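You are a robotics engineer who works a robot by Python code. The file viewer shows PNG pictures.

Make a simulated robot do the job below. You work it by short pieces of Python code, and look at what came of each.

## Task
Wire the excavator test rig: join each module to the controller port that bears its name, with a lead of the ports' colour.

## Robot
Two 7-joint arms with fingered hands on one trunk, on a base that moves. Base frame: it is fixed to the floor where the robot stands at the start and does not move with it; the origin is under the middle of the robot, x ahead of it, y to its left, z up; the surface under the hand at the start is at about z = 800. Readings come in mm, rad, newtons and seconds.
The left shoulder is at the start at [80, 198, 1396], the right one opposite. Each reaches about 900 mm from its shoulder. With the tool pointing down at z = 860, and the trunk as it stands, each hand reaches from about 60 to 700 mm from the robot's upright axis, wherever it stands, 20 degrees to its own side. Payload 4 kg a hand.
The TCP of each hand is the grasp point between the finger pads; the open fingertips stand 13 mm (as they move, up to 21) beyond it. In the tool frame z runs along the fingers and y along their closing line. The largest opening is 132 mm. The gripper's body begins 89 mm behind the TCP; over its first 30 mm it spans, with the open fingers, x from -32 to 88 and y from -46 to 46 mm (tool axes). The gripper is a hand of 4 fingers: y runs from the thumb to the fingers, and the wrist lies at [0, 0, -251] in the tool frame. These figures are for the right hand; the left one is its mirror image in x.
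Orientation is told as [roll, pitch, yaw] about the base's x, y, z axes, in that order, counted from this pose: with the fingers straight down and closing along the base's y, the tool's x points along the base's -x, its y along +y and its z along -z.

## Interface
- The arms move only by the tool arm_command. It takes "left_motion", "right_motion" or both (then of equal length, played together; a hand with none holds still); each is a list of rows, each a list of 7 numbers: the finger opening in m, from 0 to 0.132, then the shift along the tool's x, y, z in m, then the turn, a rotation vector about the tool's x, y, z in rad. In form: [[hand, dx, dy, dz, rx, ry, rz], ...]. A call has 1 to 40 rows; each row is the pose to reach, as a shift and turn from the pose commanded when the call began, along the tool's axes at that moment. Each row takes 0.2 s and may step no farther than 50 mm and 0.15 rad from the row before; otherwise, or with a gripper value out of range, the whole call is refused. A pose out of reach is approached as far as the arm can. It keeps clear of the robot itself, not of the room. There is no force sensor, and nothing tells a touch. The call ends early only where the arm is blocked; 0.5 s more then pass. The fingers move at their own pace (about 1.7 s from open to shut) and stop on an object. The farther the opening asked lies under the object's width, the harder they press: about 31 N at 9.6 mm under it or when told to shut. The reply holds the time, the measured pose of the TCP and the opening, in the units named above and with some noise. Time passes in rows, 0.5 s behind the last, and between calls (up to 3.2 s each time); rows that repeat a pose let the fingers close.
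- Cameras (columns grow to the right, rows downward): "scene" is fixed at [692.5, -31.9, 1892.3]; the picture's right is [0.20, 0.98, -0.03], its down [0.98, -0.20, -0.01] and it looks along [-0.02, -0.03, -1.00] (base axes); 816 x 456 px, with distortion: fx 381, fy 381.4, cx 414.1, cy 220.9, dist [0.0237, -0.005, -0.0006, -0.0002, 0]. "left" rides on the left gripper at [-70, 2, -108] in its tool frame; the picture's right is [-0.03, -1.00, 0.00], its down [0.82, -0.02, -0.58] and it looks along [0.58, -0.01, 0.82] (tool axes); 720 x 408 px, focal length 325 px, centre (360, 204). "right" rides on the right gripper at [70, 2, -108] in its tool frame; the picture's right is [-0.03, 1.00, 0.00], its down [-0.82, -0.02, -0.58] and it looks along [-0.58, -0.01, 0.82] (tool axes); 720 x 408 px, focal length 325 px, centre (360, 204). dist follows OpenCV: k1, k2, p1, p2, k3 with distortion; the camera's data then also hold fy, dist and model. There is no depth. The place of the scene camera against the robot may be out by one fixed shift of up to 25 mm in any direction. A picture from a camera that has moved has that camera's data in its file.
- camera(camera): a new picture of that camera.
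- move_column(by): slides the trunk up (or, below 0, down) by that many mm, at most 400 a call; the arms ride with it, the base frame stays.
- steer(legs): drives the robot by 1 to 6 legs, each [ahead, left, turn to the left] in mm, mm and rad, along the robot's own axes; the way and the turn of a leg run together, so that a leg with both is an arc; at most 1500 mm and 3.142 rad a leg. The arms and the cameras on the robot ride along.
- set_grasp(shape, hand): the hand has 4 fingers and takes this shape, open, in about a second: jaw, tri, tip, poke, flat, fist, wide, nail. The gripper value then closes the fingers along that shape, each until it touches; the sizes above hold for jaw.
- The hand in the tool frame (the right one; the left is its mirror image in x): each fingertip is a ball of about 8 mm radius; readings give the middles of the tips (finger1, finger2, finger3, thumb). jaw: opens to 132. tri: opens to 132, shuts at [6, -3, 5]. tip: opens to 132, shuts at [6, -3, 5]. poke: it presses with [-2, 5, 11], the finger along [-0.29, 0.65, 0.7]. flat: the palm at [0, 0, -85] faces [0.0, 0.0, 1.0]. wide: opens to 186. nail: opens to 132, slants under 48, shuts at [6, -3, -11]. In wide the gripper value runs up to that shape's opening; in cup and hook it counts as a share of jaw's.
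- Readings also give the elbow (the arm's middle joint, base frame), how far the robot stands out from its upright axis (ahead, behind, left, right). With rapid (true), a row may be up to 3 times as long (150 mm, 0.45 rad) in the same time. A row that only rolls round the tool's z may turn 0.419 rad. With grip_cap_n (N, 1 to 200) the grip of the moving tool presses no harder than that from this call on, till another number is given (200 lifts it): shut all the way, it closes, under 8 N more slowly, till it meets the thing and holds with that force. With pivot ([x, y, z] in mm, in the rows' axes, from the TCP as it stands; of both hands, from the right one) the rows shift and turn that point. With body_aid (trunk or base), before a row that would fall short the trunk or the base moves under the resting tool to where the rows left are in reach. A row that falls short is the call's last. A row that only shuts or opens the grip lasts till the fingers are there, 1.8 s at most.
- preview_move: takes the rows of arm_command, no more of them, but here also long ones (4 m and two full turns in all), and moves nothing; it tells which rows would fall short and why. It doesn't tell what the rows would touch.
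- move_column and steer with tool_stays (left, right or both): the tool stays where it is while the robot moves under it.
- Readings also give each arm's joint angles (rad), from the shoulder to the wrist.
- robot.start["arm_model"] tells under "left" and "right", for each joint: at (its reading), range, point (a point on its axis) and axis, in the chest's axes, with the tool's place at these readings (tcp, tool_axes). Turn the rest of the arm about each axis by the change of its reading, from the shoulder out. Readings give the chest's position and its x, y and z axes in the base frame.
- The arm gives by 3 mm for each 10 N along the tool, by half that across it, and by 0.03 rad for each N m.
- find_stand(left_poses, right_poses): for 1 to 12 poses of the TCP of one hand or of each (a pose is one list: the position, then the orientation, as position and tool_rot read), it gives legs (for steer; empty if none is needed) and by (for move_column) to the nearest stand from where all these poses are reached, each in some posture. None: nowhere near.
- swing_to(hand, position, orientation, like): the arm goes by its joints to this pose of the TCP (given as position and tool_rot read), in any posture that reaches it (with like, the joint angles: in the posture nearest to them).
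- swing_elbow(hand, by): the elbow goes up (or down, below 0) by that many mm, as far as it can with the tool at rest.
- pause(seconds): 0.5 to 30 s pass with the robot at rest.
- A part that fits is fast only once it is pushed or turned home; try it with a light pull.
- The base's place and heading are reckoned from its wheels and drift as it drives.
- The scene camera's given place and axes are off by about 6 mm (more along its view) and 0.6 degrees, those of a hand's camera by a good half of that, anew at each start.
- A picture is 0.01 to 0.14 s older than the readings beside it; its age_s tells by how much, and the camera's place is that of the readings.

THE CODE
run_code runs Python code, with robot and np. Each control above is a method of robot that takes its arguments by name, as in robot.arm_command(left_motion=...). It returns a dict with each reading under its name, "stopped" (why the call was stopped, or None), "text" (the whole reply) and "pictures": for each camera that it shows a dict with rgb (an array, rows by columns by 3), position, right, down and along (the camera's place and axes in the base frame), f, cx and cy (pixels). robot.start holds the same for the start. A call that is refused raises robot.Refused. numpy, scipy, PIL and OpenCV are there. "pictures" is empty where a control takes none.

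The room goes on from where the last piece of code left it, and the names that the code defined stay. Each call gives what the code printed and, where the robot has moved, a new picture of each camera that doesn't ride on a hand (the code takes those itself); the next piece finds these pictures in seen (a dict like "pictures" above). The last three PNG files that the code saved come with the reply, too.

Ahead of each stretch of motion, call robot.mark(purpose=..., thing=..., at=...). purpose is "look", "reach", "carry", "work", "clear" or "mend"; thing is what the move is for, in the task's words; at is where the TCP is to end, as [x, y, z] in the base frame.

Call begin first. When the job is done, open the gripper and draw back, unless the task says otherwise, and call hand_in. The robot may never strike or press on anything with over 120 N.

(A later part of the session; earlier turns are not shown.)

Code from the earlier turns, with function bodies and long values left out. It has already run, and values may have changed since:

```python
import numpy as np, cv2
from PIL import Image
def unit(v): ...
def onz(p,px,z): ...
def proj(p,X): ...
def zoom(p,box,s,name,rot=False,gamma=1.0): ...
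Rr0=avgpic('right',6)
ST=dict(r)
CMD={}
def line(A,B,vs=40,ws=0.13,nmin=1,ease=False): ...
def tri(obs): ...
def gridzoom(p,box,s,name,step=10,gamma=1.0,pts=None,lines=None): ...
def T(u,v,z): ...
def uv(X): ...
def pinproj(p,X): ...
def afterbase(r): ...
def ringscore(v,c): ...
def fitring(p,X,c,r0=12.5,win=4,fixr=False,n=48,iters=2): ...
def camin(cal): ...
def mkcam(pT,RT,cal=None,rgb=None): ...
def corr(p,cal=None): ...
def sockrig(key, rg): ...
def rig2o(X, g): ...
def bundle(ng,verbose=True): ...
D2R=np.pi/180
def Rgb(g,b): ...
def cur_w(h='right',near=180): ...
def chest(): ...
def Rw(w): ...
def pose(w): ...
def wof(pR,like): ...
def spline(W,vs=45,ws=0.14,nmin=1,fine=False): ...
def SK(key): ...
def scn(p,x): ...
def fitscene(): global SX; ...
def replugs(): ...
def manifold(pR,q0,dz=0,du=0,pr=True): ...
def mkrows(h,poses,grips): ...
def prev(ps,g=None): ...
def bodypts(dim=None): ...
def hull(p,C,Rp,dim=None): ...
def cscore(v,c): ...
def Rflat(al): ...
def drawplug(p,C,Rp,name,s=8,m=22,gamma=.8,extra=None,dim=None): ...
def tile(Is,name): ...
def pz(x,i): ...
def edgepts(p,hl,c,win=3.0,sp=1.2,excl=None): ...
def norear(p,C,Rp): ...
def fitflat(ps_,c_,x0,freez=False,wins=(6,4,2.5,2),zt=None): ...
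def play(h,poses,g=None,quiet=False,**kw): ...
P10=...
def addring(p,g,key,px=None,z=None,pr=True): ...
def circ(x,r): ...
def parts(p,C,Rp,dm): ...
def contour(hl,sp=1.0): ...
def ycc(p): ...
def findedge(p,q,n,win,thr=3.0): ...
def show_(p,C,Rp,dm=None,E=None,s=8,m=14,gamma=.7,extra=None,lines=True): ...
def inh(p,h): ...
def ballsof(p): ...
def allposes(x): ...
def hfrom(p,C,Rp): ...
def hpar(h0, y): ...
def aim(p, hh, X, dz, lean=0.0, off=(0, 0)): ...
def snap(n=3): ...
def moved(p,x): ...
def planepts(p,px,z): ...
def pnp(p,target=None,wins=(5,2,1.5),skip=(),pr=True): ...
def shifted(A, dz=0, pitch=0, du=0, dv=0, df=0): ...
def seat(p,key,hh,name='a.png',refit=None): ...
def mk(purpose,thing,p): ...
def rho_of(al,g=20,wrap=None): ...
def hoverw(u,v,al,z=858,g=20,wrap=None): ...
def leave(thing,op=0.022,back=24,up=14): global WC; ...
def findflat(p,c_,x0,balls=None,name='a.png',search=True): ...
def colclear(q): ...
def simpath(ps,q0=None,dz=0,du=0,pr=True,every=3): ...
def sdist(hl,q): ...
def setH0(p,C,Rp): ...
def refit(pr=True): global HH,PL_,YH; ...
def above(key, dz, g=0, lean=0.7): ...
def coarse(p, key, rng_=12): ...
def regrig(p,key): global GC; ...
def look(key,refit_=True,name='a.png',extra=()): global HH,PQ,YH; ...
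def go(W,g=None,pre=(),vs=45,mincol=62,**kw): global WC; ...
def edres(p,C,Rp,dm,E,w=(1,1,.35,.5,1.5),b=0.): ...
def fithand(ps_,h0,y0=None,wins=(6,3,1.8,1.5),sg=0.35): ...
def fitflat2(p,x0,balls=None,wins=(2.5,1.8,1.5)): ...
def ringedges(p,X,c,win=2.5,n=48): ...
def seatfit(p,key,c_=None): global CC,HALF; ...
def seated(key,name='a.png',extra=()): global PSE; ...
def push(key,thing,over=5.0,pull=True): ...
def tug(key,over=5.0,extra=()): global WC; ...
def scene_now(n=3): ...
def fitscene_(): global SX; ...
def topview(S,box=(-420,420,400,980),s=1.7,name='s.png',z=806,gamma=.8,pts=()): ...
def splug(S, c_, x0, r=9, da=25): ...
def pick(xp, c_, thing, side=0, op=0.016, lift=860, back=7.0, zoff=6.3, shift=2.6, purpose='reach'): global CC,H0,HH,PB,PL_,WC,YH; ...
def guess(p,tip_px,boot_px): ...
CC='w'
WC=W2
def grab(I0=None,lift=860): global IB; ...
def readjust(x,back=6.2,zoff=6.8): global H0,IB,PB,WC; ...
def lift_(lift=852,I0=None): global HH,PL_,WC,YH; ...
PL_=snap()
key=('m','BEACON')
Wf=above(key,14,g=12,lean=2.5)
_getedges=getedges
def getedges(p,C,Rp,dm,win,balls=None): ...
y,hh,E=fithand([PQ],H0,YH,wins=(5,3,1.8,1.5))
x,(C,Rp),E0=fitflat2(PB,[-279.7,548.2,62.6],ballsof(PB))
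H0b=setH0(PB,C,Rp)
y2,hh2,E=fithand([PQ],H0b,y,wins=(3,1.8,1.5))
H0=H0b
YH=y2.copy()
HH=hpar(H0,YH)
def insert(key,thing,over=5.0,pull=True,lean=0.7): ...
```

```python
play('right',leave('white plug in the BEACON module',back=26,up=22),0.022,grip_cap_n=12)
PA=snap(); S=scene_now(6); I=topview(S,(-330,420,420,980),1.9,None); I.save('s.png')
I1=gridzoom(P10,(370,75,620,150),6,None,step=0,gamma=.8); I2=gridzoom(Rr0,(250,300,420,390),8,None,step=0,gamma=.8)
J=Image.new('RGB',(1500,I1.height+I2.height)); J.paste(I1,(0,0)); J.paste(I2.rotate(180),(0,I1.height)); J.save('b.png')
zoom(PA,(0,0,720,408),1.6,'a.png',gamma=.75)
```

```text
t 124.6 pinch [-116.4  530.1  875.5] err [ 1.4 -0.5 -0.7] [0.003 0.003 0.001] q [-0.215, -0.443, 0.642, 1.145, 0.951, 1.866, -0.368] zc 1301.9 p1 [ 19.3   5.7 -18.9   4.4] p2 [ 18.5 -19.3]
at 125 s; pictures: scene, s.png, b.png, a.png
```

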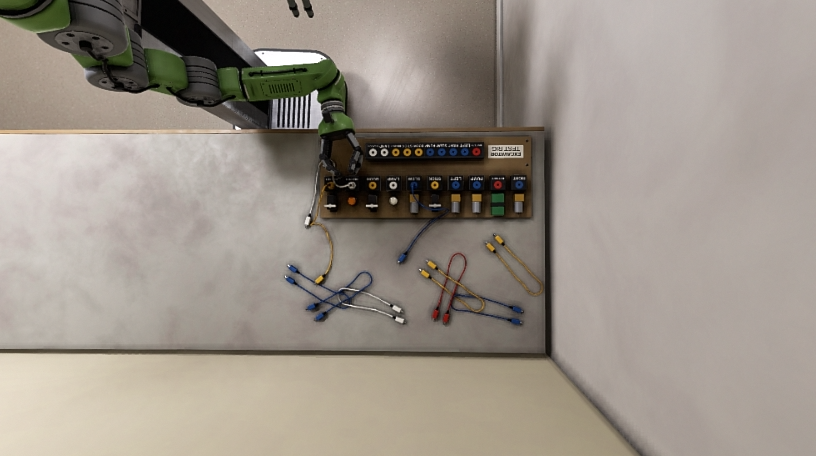

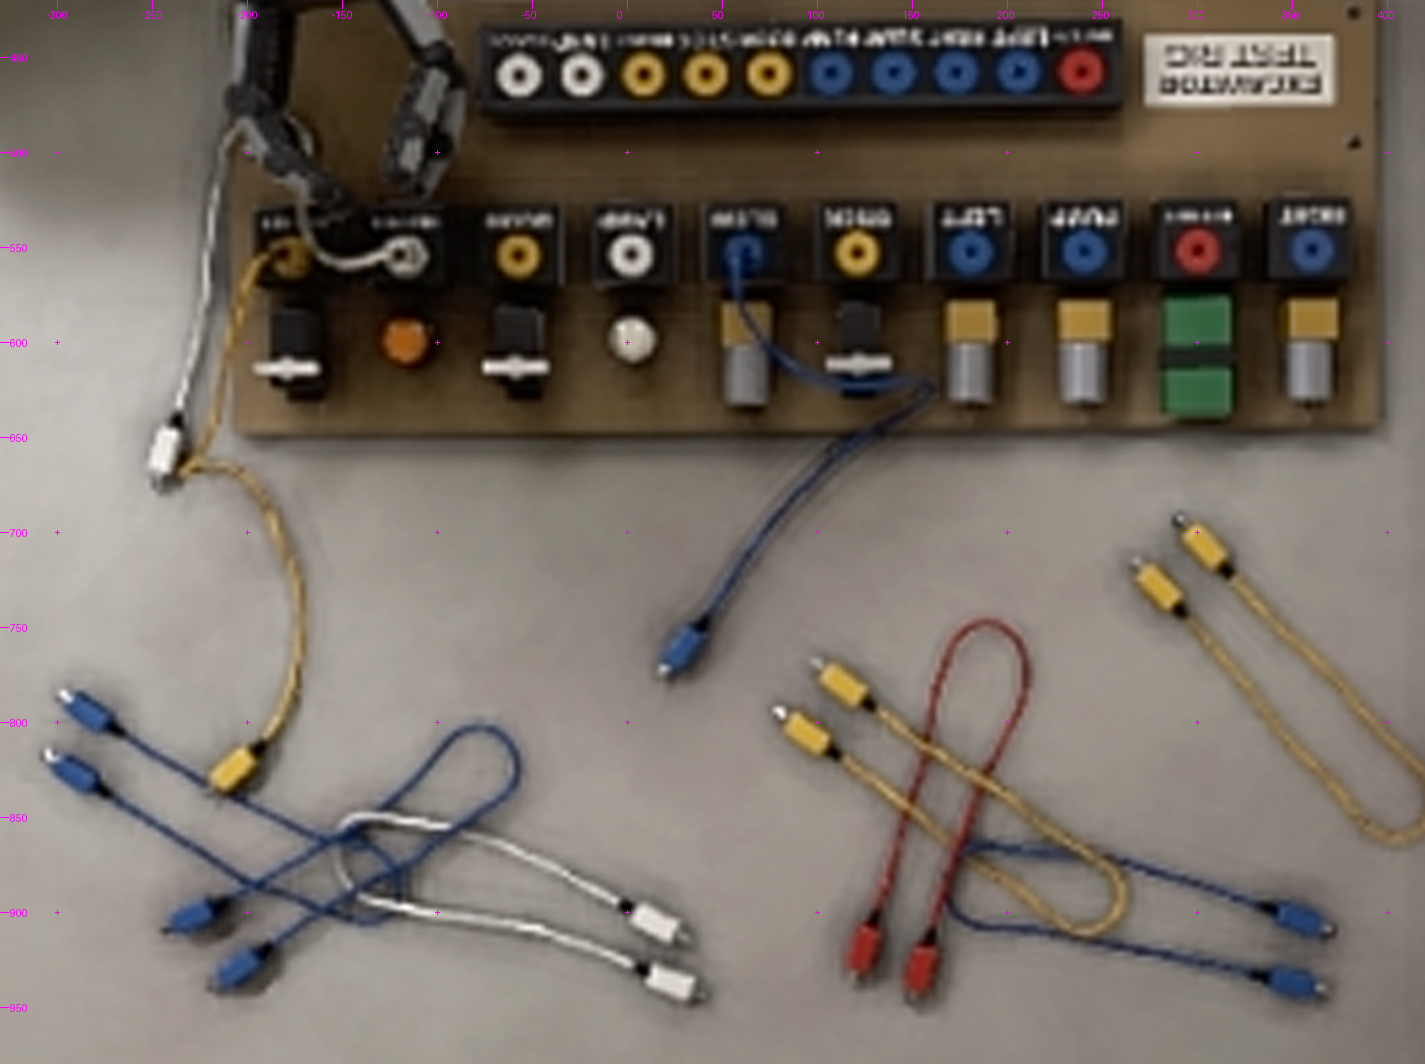

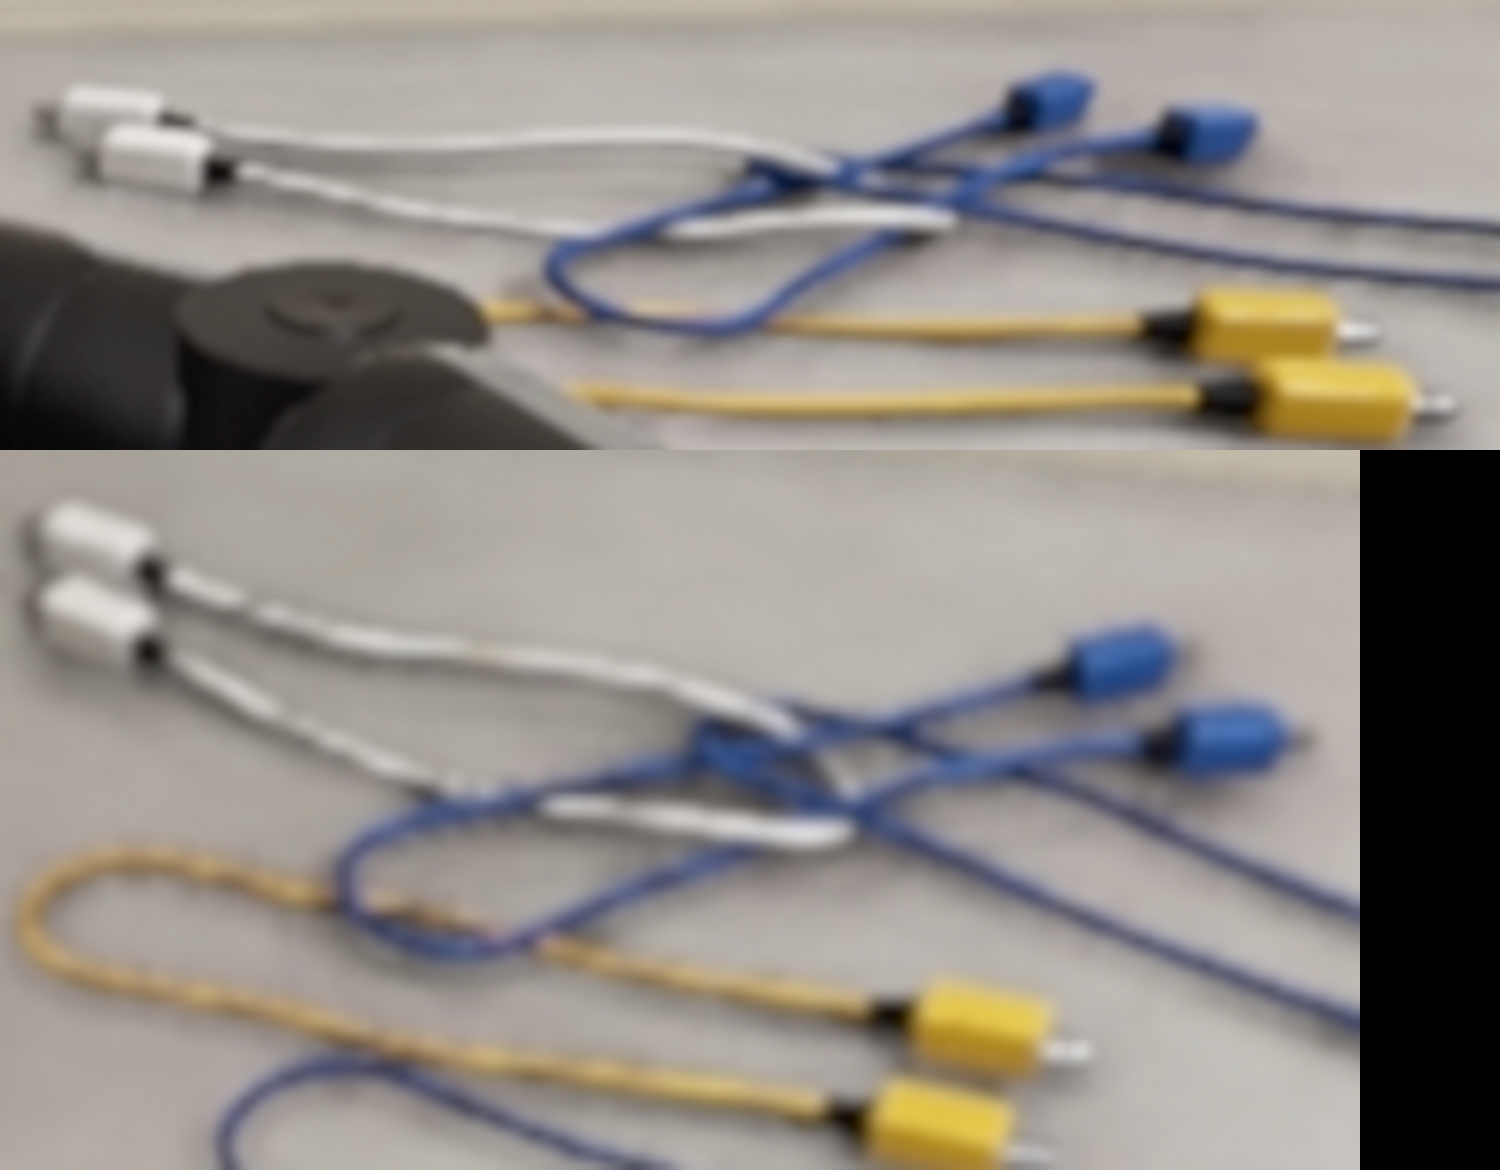

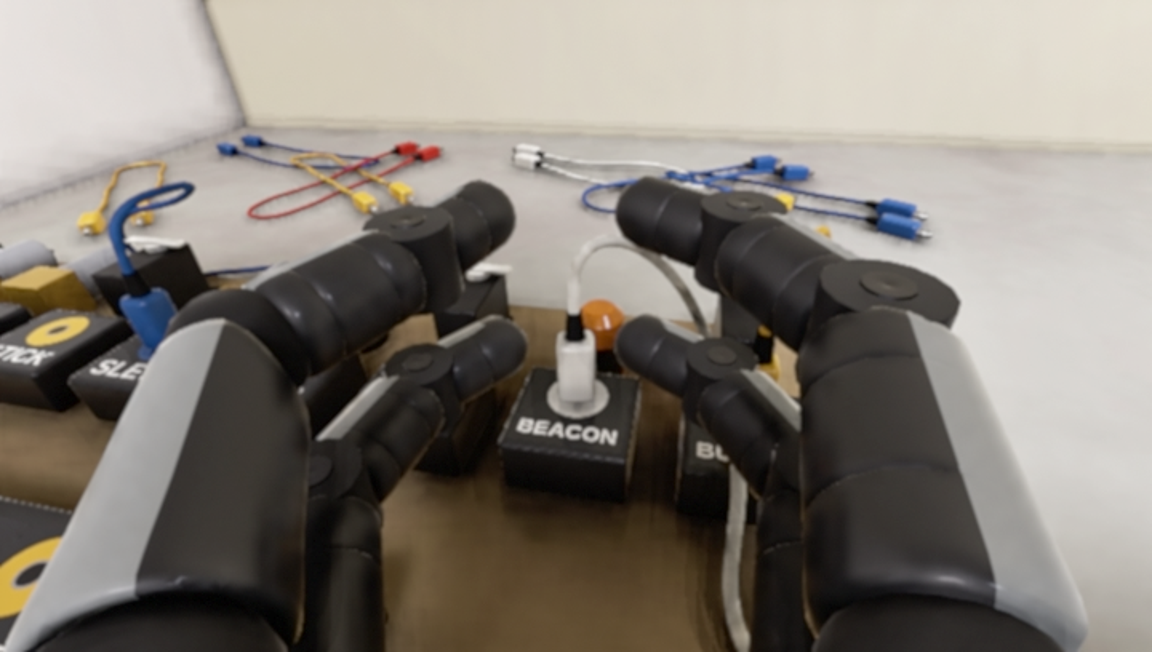

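```python
xw2=splug(S,'w',np.array([14,904,66.])); xy2=splug(S,'y',np.array([113,779,-127.])); print(xw2,xy2, uv(ST['chest position']))
q_now=np.array(ST['right_joint angles'])
def simW(Ws,du,dz,q0=None):
    ps=spline(Ws,ws=.146); q,bad,cc,le=simpath(ps,q0,dz=dz,du=du,pr=False); return q,(int(bad),round(cc))
for du,dz in ((170,-50),(190,-40),(210,-25),(230,-10)):
    W0=WC+[du,-10,0,0,0,0]; Wh=hoverw(*xw2,z=850); Wp_=Wh.copy(); Wp_[2]=807
    q,a=simW([W0,[W0[0],600,950,10,55,-40],Wh,Wp_],du,dz,q_now)
    q,b=simW([Wp_,Wh,[-10,830,1020,15,45,-60],[0,770,1190,0,85,0],[30,620,960,-5,90,0],[6,556,872,-8,92,0]],du,dz,q)
    Wh=hoverw(*xy2,z=850); Wp_=Wh.copy(); Wp_[2]=807
    q,c_=simW([[6,530,875,-8,92,0],[90,560,950,0,65,10],Wh,Wp_],du,dz,q)
    q,d=simW([Wp_,Wh,[130,760,1000,10,45,15],[90,740,1170,0,85,0],[20,610,950,-10,90,0],[-52,556,872,-15,92,0]],du,dz,q)
    print(du,dz,a,b,c_,d,Wh[5])
```

```text
[ 15. 905.  61.] [ 115.  781. -127.] [-524.65   128.196 1301.9  ]
170 -50 (2, 54) (28, 208) (46, 209) (57, 206) -327.0
190 -40 (1, 54) (0, 96) (6, 110) (5, 119) -327.0
210 -25 (0, 53) (29, 203) (46, 205) (57, 201) -327.0
230 -10 (0, 53) (0, 42) (6, 67) (5, 94) -327.0
at 125 s; pictures: none, as the robot has not moved
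```

```python
for du,dz in ((170,-50),(190,-40),(210,-25),(230,-10)):
    W0=WC+[du,-10,0,0,0,0]; Wh=hoverw(*xw2,z=850); Wp_=Wh.copy(); Wp_[2]=807
    q,a=simW([W0,[W0[0]+20,620,950,5,50,-45],Wh,Wp_],du,dz,q_now); qa=q
    q,b=simW([Wp_,Wh,[0,830,1000,15,45,-75],[30,780,1170,0,85,0],[50,620,960,-8,88,0],[6,556,872,-10,92,0]],du,dz,q); qb=q
    Wh=hoverw(*xy2,z=850,wrap=True); Wp_=Wh.copy(); Wp_[2]=807
    q,c_=simW([[6,530,875,-10,92,0],[90,560,950,0,65,10],Wh,Wp_],du,dz,q); qc=q
    q,d=simW([Wp_,Wh,[130,760,1000,10,45,15],[90,740,1150,0,85,0],[50,610,940,-10,90,0],[-52,556,872,-15,92,0]],du,dz,q)
    print(du,dz,a,b,c_,d); print('   ',qa.round(1),qb.round(1),qc.round(1),q.round(1))
```

```text
170 -50 (2, 69) (28, 208) (14, 210) (21, 206)
    [ 1.1  1.3 -0.3  0.3  2.7  1.6  0.5] [-0.1  1.  -0.4  0.1  0.7  2.5 -0.1] [ 0.8  1.4 -0.3  0.2  2.7  1.5 -2.2] [-0.   1.  -0.4  0.1  0.7  2.6 -0.1]
190 -40 (1, 70) (0, 112) (0, 113) (0, 104)
    [ 1.1  1.2 -0.2  0.4  2.6  1.7  0.4] [-0.1 -0.2  0.3  1.5  0.7  2.3 -0.8] [ 0.8  1.2 -0.1  0.4  2.6  1.7 -2.3] [-0.1 -0.3  0.2  1.6  0.6  2.5 -0.9]
210 -25 (0, 70) (29, 204) (14, 205) (22, 201)
    [ 1.1  1.2 -0.2  0.3  2.7  1.6  0.4] [-0.1  0.9 -0.4  0.1  0.8  2.5  0. ] [ 0.9  1.5 -0.4  0.1  2.7  1.4 -2.2] [-0.   0.9 -0.4  0.1  0.7  2.6  0. ]
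230 -10 (0, 70) (0, 64) (0, 70) (0, 79)
    [ 1.2  1.1 -0.1  0.3  2.7  1.6  0.4] [-0.1 -0.4  0.5  1.3  0.7  2.3 -0.7] [ 0.9  0.8  0.2  0.4  2.6  1.8 -2.4] [-0.1 -0.5  0.5  1.4  0.6  2.5 -0.8]
at 125 s; pictures: none, as the robot has not moved
```

```python
Wh=hoverw(*xw2,z=880); mk('reach','white lead',pose(Wh)[0]-[0,0,70])
afterbase(robot.steer(legs=[[230,0,0.035]])); WC=wof(CMD['right'],WC); print(WC,uv(ST['chest position']))
go([[WC[0]+5,WC[1]+15,925,WC[3],78,-15],[70,720,940,15,32,-85],Wh],0.022)
afterbase(robot.move_column(by=-30)); WC=wof(CMD['right'],WC)
CC='w'; PH=snap(); xp=findflat(PH,'w',xw2)
```

```text
base uv [-288.334  131.277] psi 89.88958813271815 stopped None out [472.0, 275.0, 337.0, 402.0]
R [134.823 511.147 893.6  ] L [ 17.845  47.793 935.4  ]
right t 127.1 pos [527.8, 29.6, 893.6] rot [3.013, 1.552, -0.076] w 20.1 stopped None
  q [-0.215, -0.442, 0.642, 1.143, 0.949, 1.866, -0.367] chest [71.8, -307.8, 1301.2] tips [[17.9, 18.5, 5.6], [-17.7, 19.3, 5.7], [-18.2, -18.9, 4.4], [17.8, -19.3, 5.6]]
[136.124 516.321 875.696  14.581  91.068   0.138] [-287.154  132.056 1301.2  ]
widened 2 col 66
t 132.5 pinch [  6.6 901.5 876.6] err [-2.3 -0.1 -3.4] [ 0.     0.002 -0.001] q [1.232, 0.815, 0.305, 0.536, 2.459, 2.037, 0.164] zc 1301.9 p1 [ 19.3   5.7 -18.9   4.4] p2 [ 18.5 -19.3]
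base uv [-288.432  131.297] psi 89.88958813271815 stopped None out [401.0, 275.0, 334.0, 826.0]
R [ -8.796 892.181 852.9  ] L [ 16.569  47.543 905.8  ]
right t 133.6 pos [872.3, -187.5, 852.9] rot [0.002, 0.004, 0.864] w 20.1 stopped None
  q [1.232, 0.815, 0.298, 0.545, 2.459, 2.037, 0.164] chest [74.5, -309.3, 1273.9] tips [[17.9, 18.5, 5.6], [-17.7, 19.3, 5.7], [-18.2, -18.9, 4.4], [17.8, -19.3, 5.6]]
plug [ 21.4 904.2  63. ] edges [101, 27, 11, 10, 6]
at 134 s; pictures: scene, a.png
```

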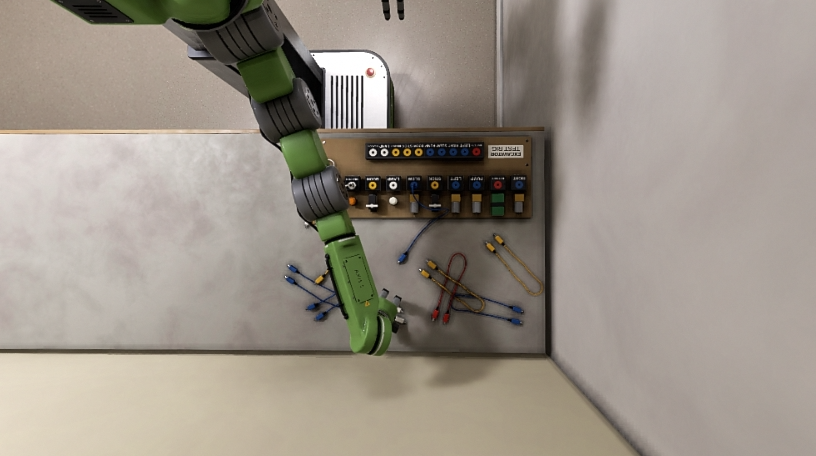

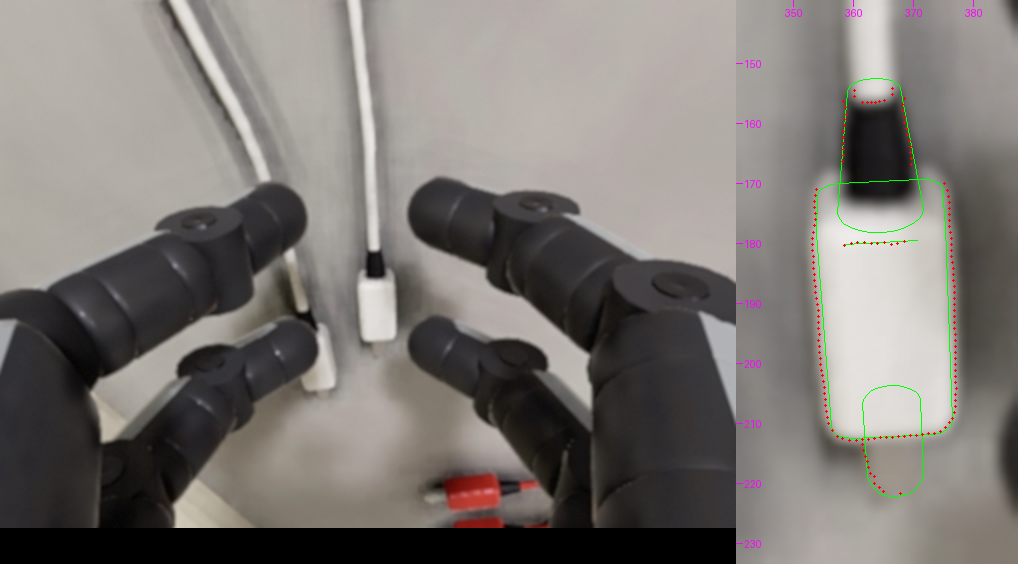

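```python
def grab(I0=None,lift=852):
    global WC,HH,YH,PL_
    W4=WC.copy(); W4[2]=lift; A=CMD['right']
    play('right',[A,A,A]+spline([WC,W4],vs=14),0.002,grip_cap_n=12); WC=W4
    PL_=snap(); YH,HH,E=fithand([PL_],H0); print('in hand',YH[:3].round(2),np.degrees(YH[3:]).round(1),[len(e) for e in E])
    tile(([I0] if I0 else [])+[show_(PL_,*inh(PL_,HH),None,E,s=5,m=16),gridzoom(PL_,(290,100,430,280),3.3,None,step=0,gamma=.7)],'a.png')
    f=PL_['raw']['tips']
    if f[1,1]-f[2,1]<16: raise RuntimeError('empty pinch')
pick(xp,'w','white lead',side=-1,back=6.4,zoff=6.2,shift=1.0,lift=850)
```

```text
t 135.2 pinch [ 15.6 901.4 807.8] err [-0.5  0.9  0.6] [-0.001 -0.     0.006] q [1.218, 0.922, 0.122, 0.478, 2.562, 1.838, 0.251] zc 1272.6 p1 [ 13.8   5.4 -14.2   4.4] p2 [ 14.2 -14.7]
on table [ 19.8 903.6  62.7] H0 [-23.7  -0.1   7.7] -0.1 zfit 6.3
t 137.8 pinch [ 16.7 901.3 849.5] err [ 0.6  0.8 -0.5] [-0.001 -0.     0.006] q [1.218, 0.833, 0.283, 0.538, 2.466, 2.028, 0.154] zc 1272.5 p1 [ 11.1   3.7 -11.1   3.8] p2 [ 4.2 -1.1]
in hand [-0.2   0.32 -0.14] [ 0.2 -2.8  1.8] [59, 34, 20, 12, 6]
at 138 s; pictures: scene, a.png
```

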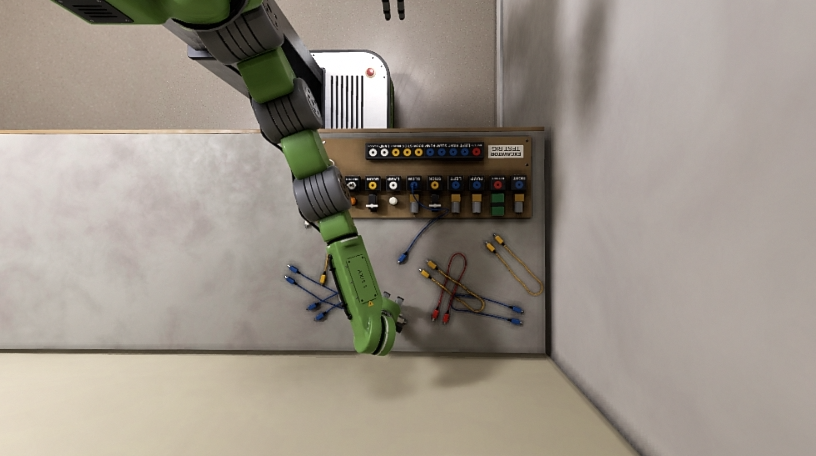

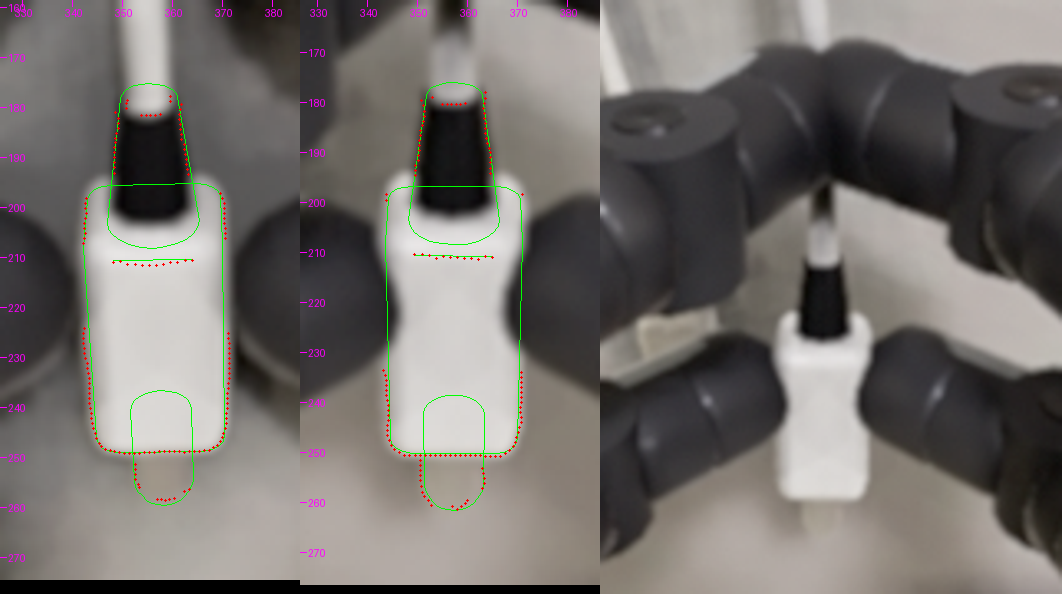

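```python
key=('m','LAMP'); mk('carry','white lead, to the LAMP module',SK(key)+[0,0,36])
go([[-5,835,990,15,40,-85],[0,790,1110,5,72,-25],[10,770,1180,0,86,0]])
S=scene_now(4); topview(S,(-330,200,480,1000),1.9,'s.png'); PA=snap(); zoom(PA,(0,0,720,408),1.5,'a.png',gamma=.8)
```

```text
t 143.6 pinch [   6.4  770.8 1178.7] err [-3.7  0.7 -1.3] [0.001 0.002 0.002] q [0.712, -0.428, 1.059, 1.805, 1.789, 1.408, -1.412] zc 1272.5 p1 [ 11.1   3.7 -11.1   3.8] p2 [ 4.2 -1.1]
at 144 s; pictures: scene, s.png, a.png
```

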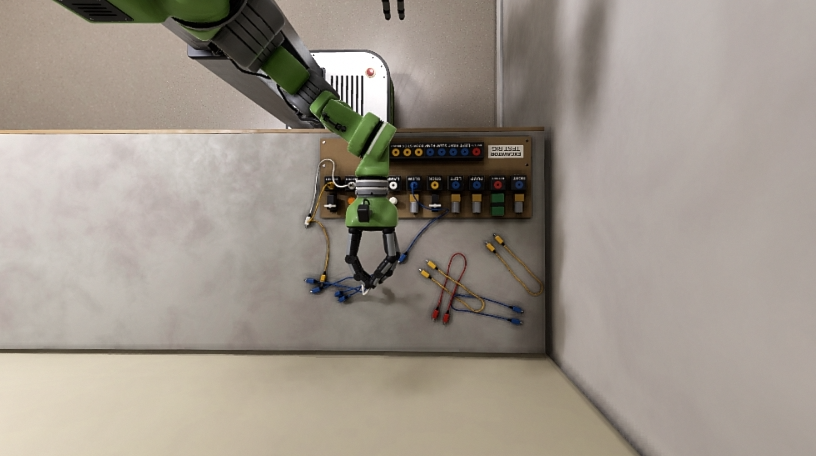

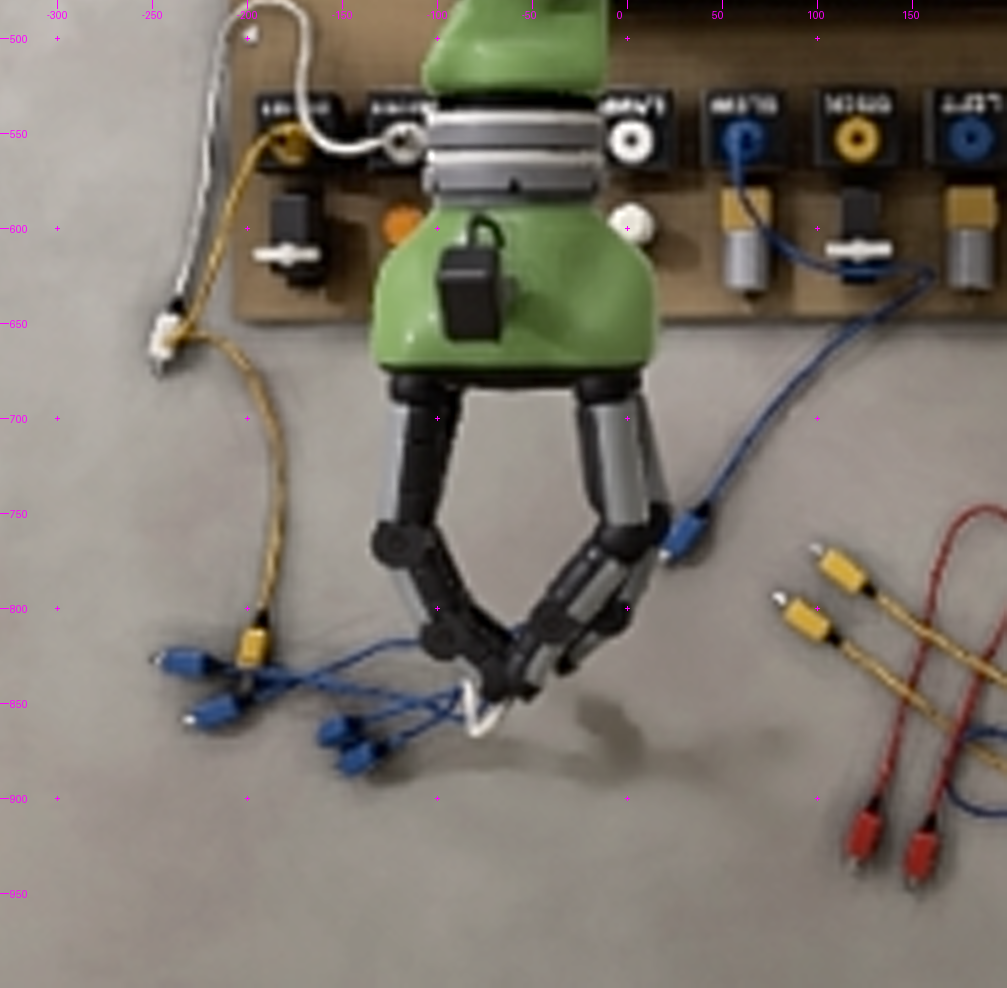

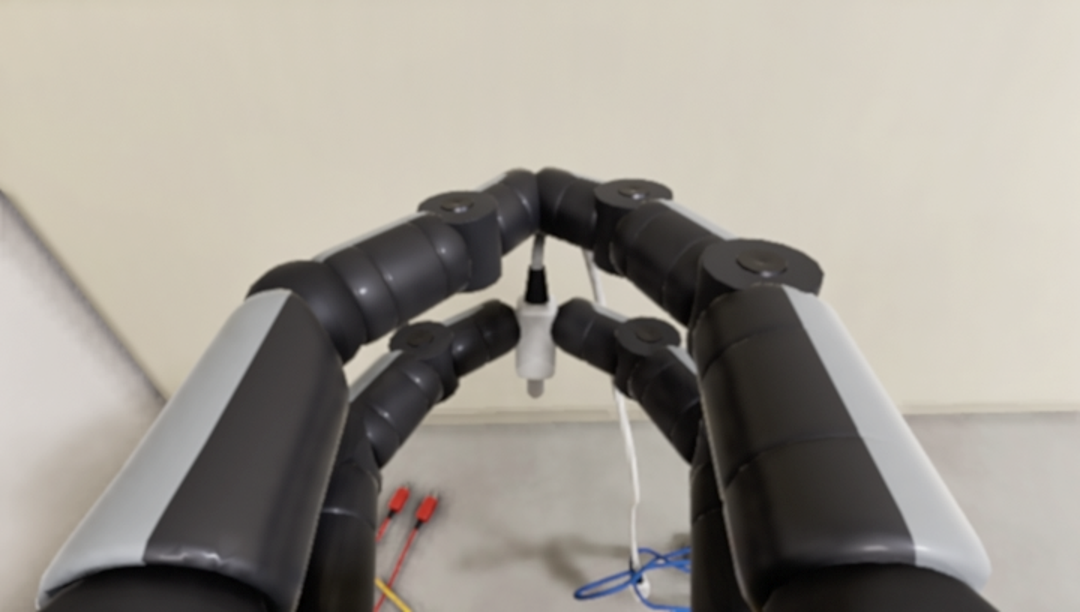

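```python
PA=snap(8); gridzoom(PA,(365,335,480,408),11,'a.png',step=10,gamma=.9)
print(uv(onz(PA,(427,392),900)),uv(onz(PA,(427,392),950)))
```

```text
[-57.487 808.418 900.   ] [-49.353 789.297 950.   ]
at 144 s; pictures: a.png
```

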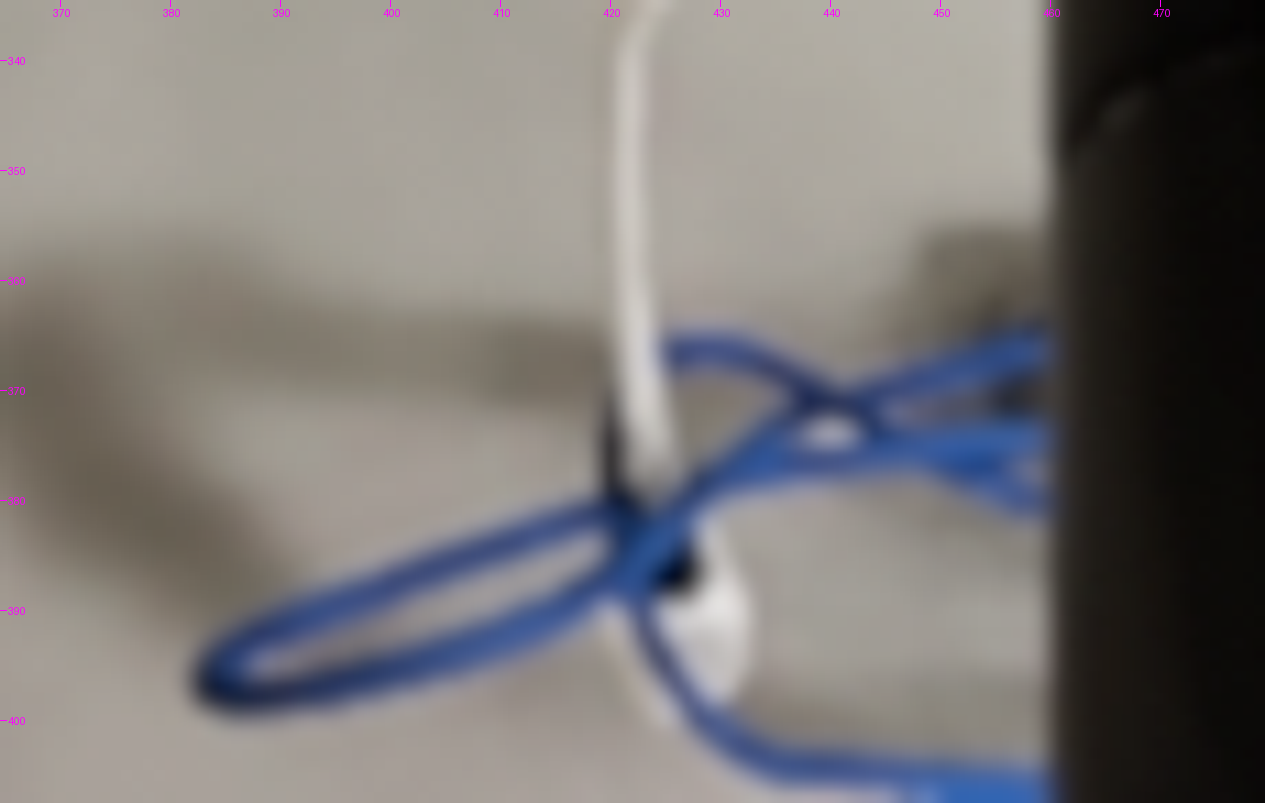

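```python
mk('mend','white lead, hooked in the blue ones',pose([50,790,1245,0,86,0])[0])
go([[50,790,1245,0,86,0]],vs=30)
S=scene_now(3); PA=snap(4); tile([topview(S,(-330,200,600,1000),1.5,None),gridzoom(PA,(260,200,500,408),3,None,step=20,gamma=.9)],'a.png')
```

```text
t 145.1 pinch [  46.7  791.4 1243.7] err [-3.3  1.4 -1.3] [0.002 0.001 0.002] q [0.682, -0.183, 1.166, 1.573, 1.754, 1.517, -1.543] zc 1272.5 p1 [ 11.1   3.7 -11.1   3.8] p2 [ 4.2 -1.1]
at 146 s; pictures: scene, a.png
```

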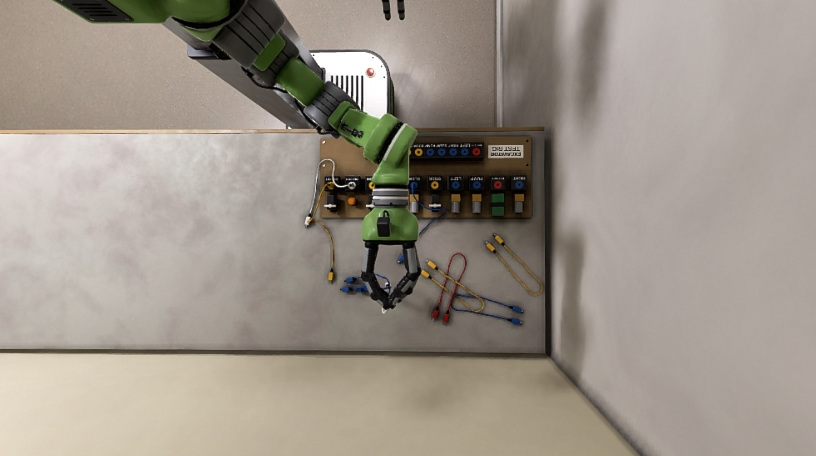

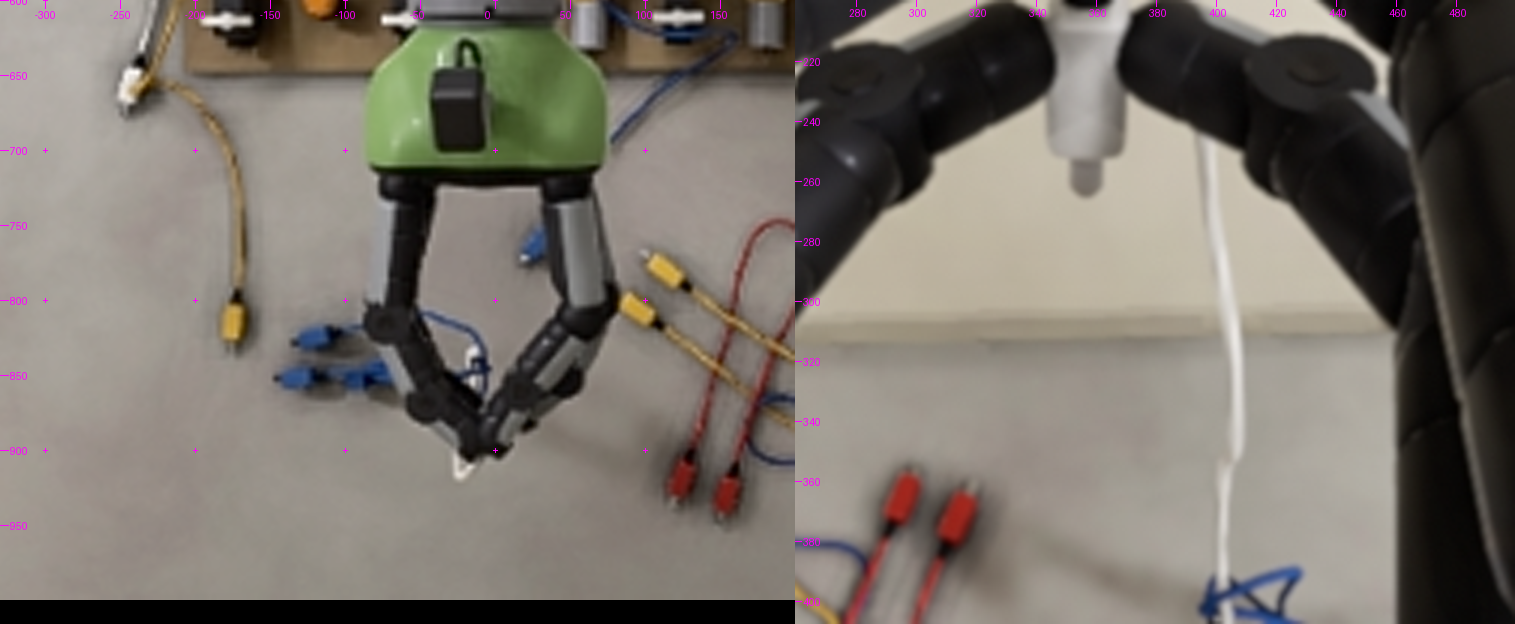

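```python
S=scene_now(6)
X,e=tri([(S,proj(S,T(-12,848,806))[0]),(PA,np.array([402.,403.]))]); print(uv(X),e)
topview(S,(-170,60,770,930),6,'a.png')
```

```text
[  4.168 826.938 941.938] [1.4753348693439303, 3.3976529625154126]
at 147 s; pictures: a.png
```

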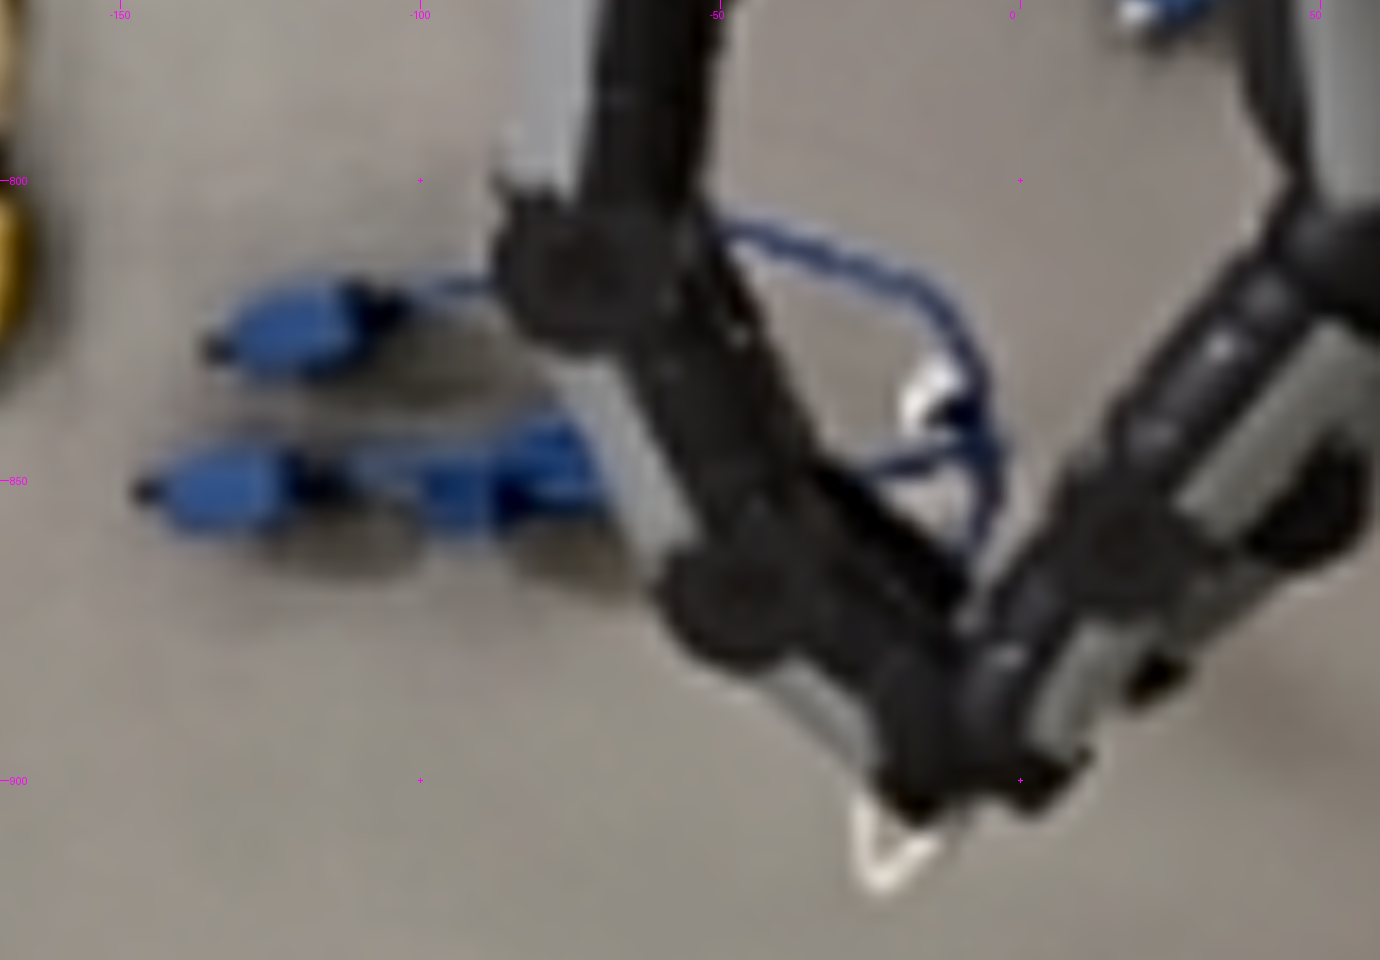

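```python
go([[95,800,1170,0,80,0],[95,795,1125,0,72,0],[55,790,1110,0,68,0]],vs=28)
S=scene_now(4); PA=snap(4); tile([topview(S,(-200,150,740,960),2.4,None),gridzoom(PA,(280,240,470,408),4,None,step=20,gamma=.9)],'a.png')
```

```text
t 149.1 pinch [  51.5  791.  1108.6] err [-3.6  0.9 -1.4] [-0.004  0.004  0.003] q [0.723, -0.258, 1.115, 1.513, 1.843, 1.689, -1.52] zc 1271.9 p1 [ 11.1   3.7 -11.1   3.8] p2 [ 4.2 -1.1]
at 149 s; pictures: scene, a.png
```

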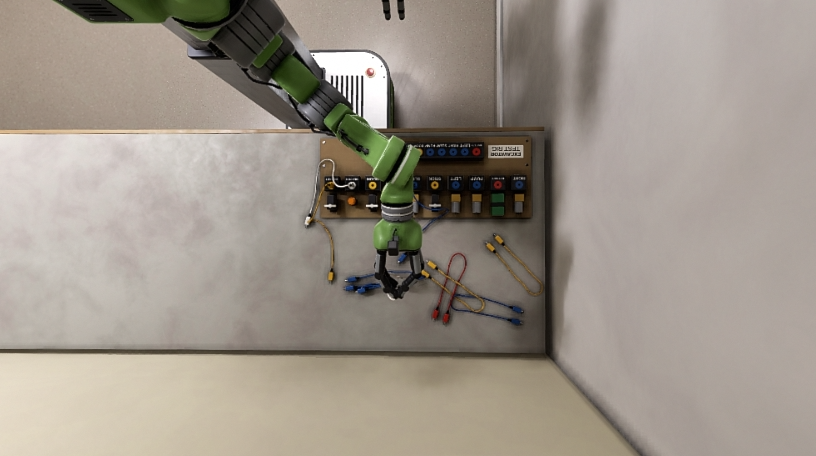

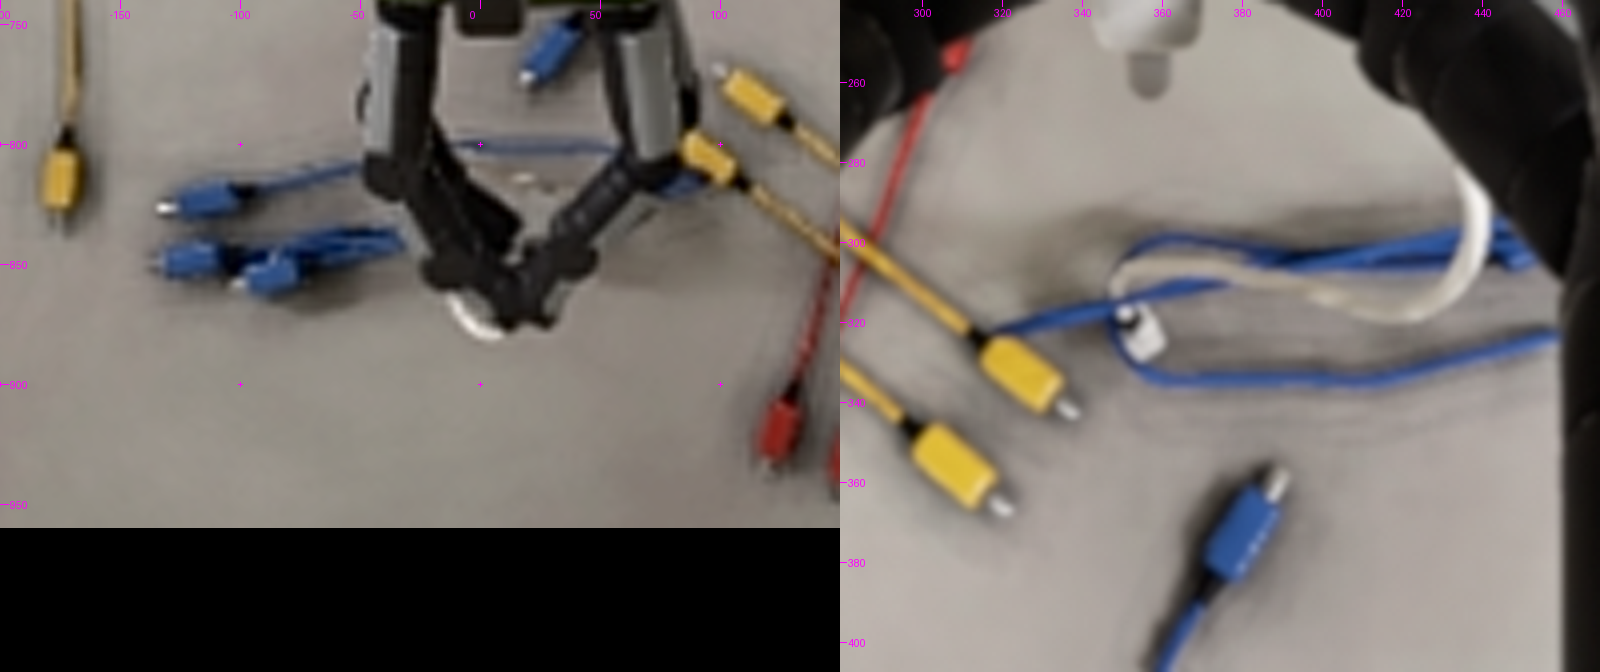

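```python
PA=snap(10); a=gridzoom(PA,(305,275,465,350),10,None,step=10,gamma=.8); S=scene_now(8); b=topview(S,(-150,130,780,890),5.7,None)
J=Image.new('RGB',(1600,a.height+b.height)); J.paste(a,(0,0)); J.paste(b,(0,a.height)); J.save('a.png')
for q in [(358,327),(351,318),(318,322),(360,299),(360,334),(440,300)]: print(q,uv(onz(PA,q,803)).round(),uv(onz(PA,q,835)).round())
```

```text
(358, 327) [ 60. 814. 803.] [ 59. 807. 835.]
(351, 318) [ 68. 825. 803.] [ 67. 817. 835.]
(318, 322) [110. 821. 803.] [105. 813. 835.]
(360, 299) [ 57. 849. 803.] [ 56. 839. 835.]
(360, 334) [ 57. 805. 803.] [ 57. 799. 835.]
(440, 300) [-47. 845. 803.] [-40. 836. 835.]
at 149 s; pictures: a.png
```

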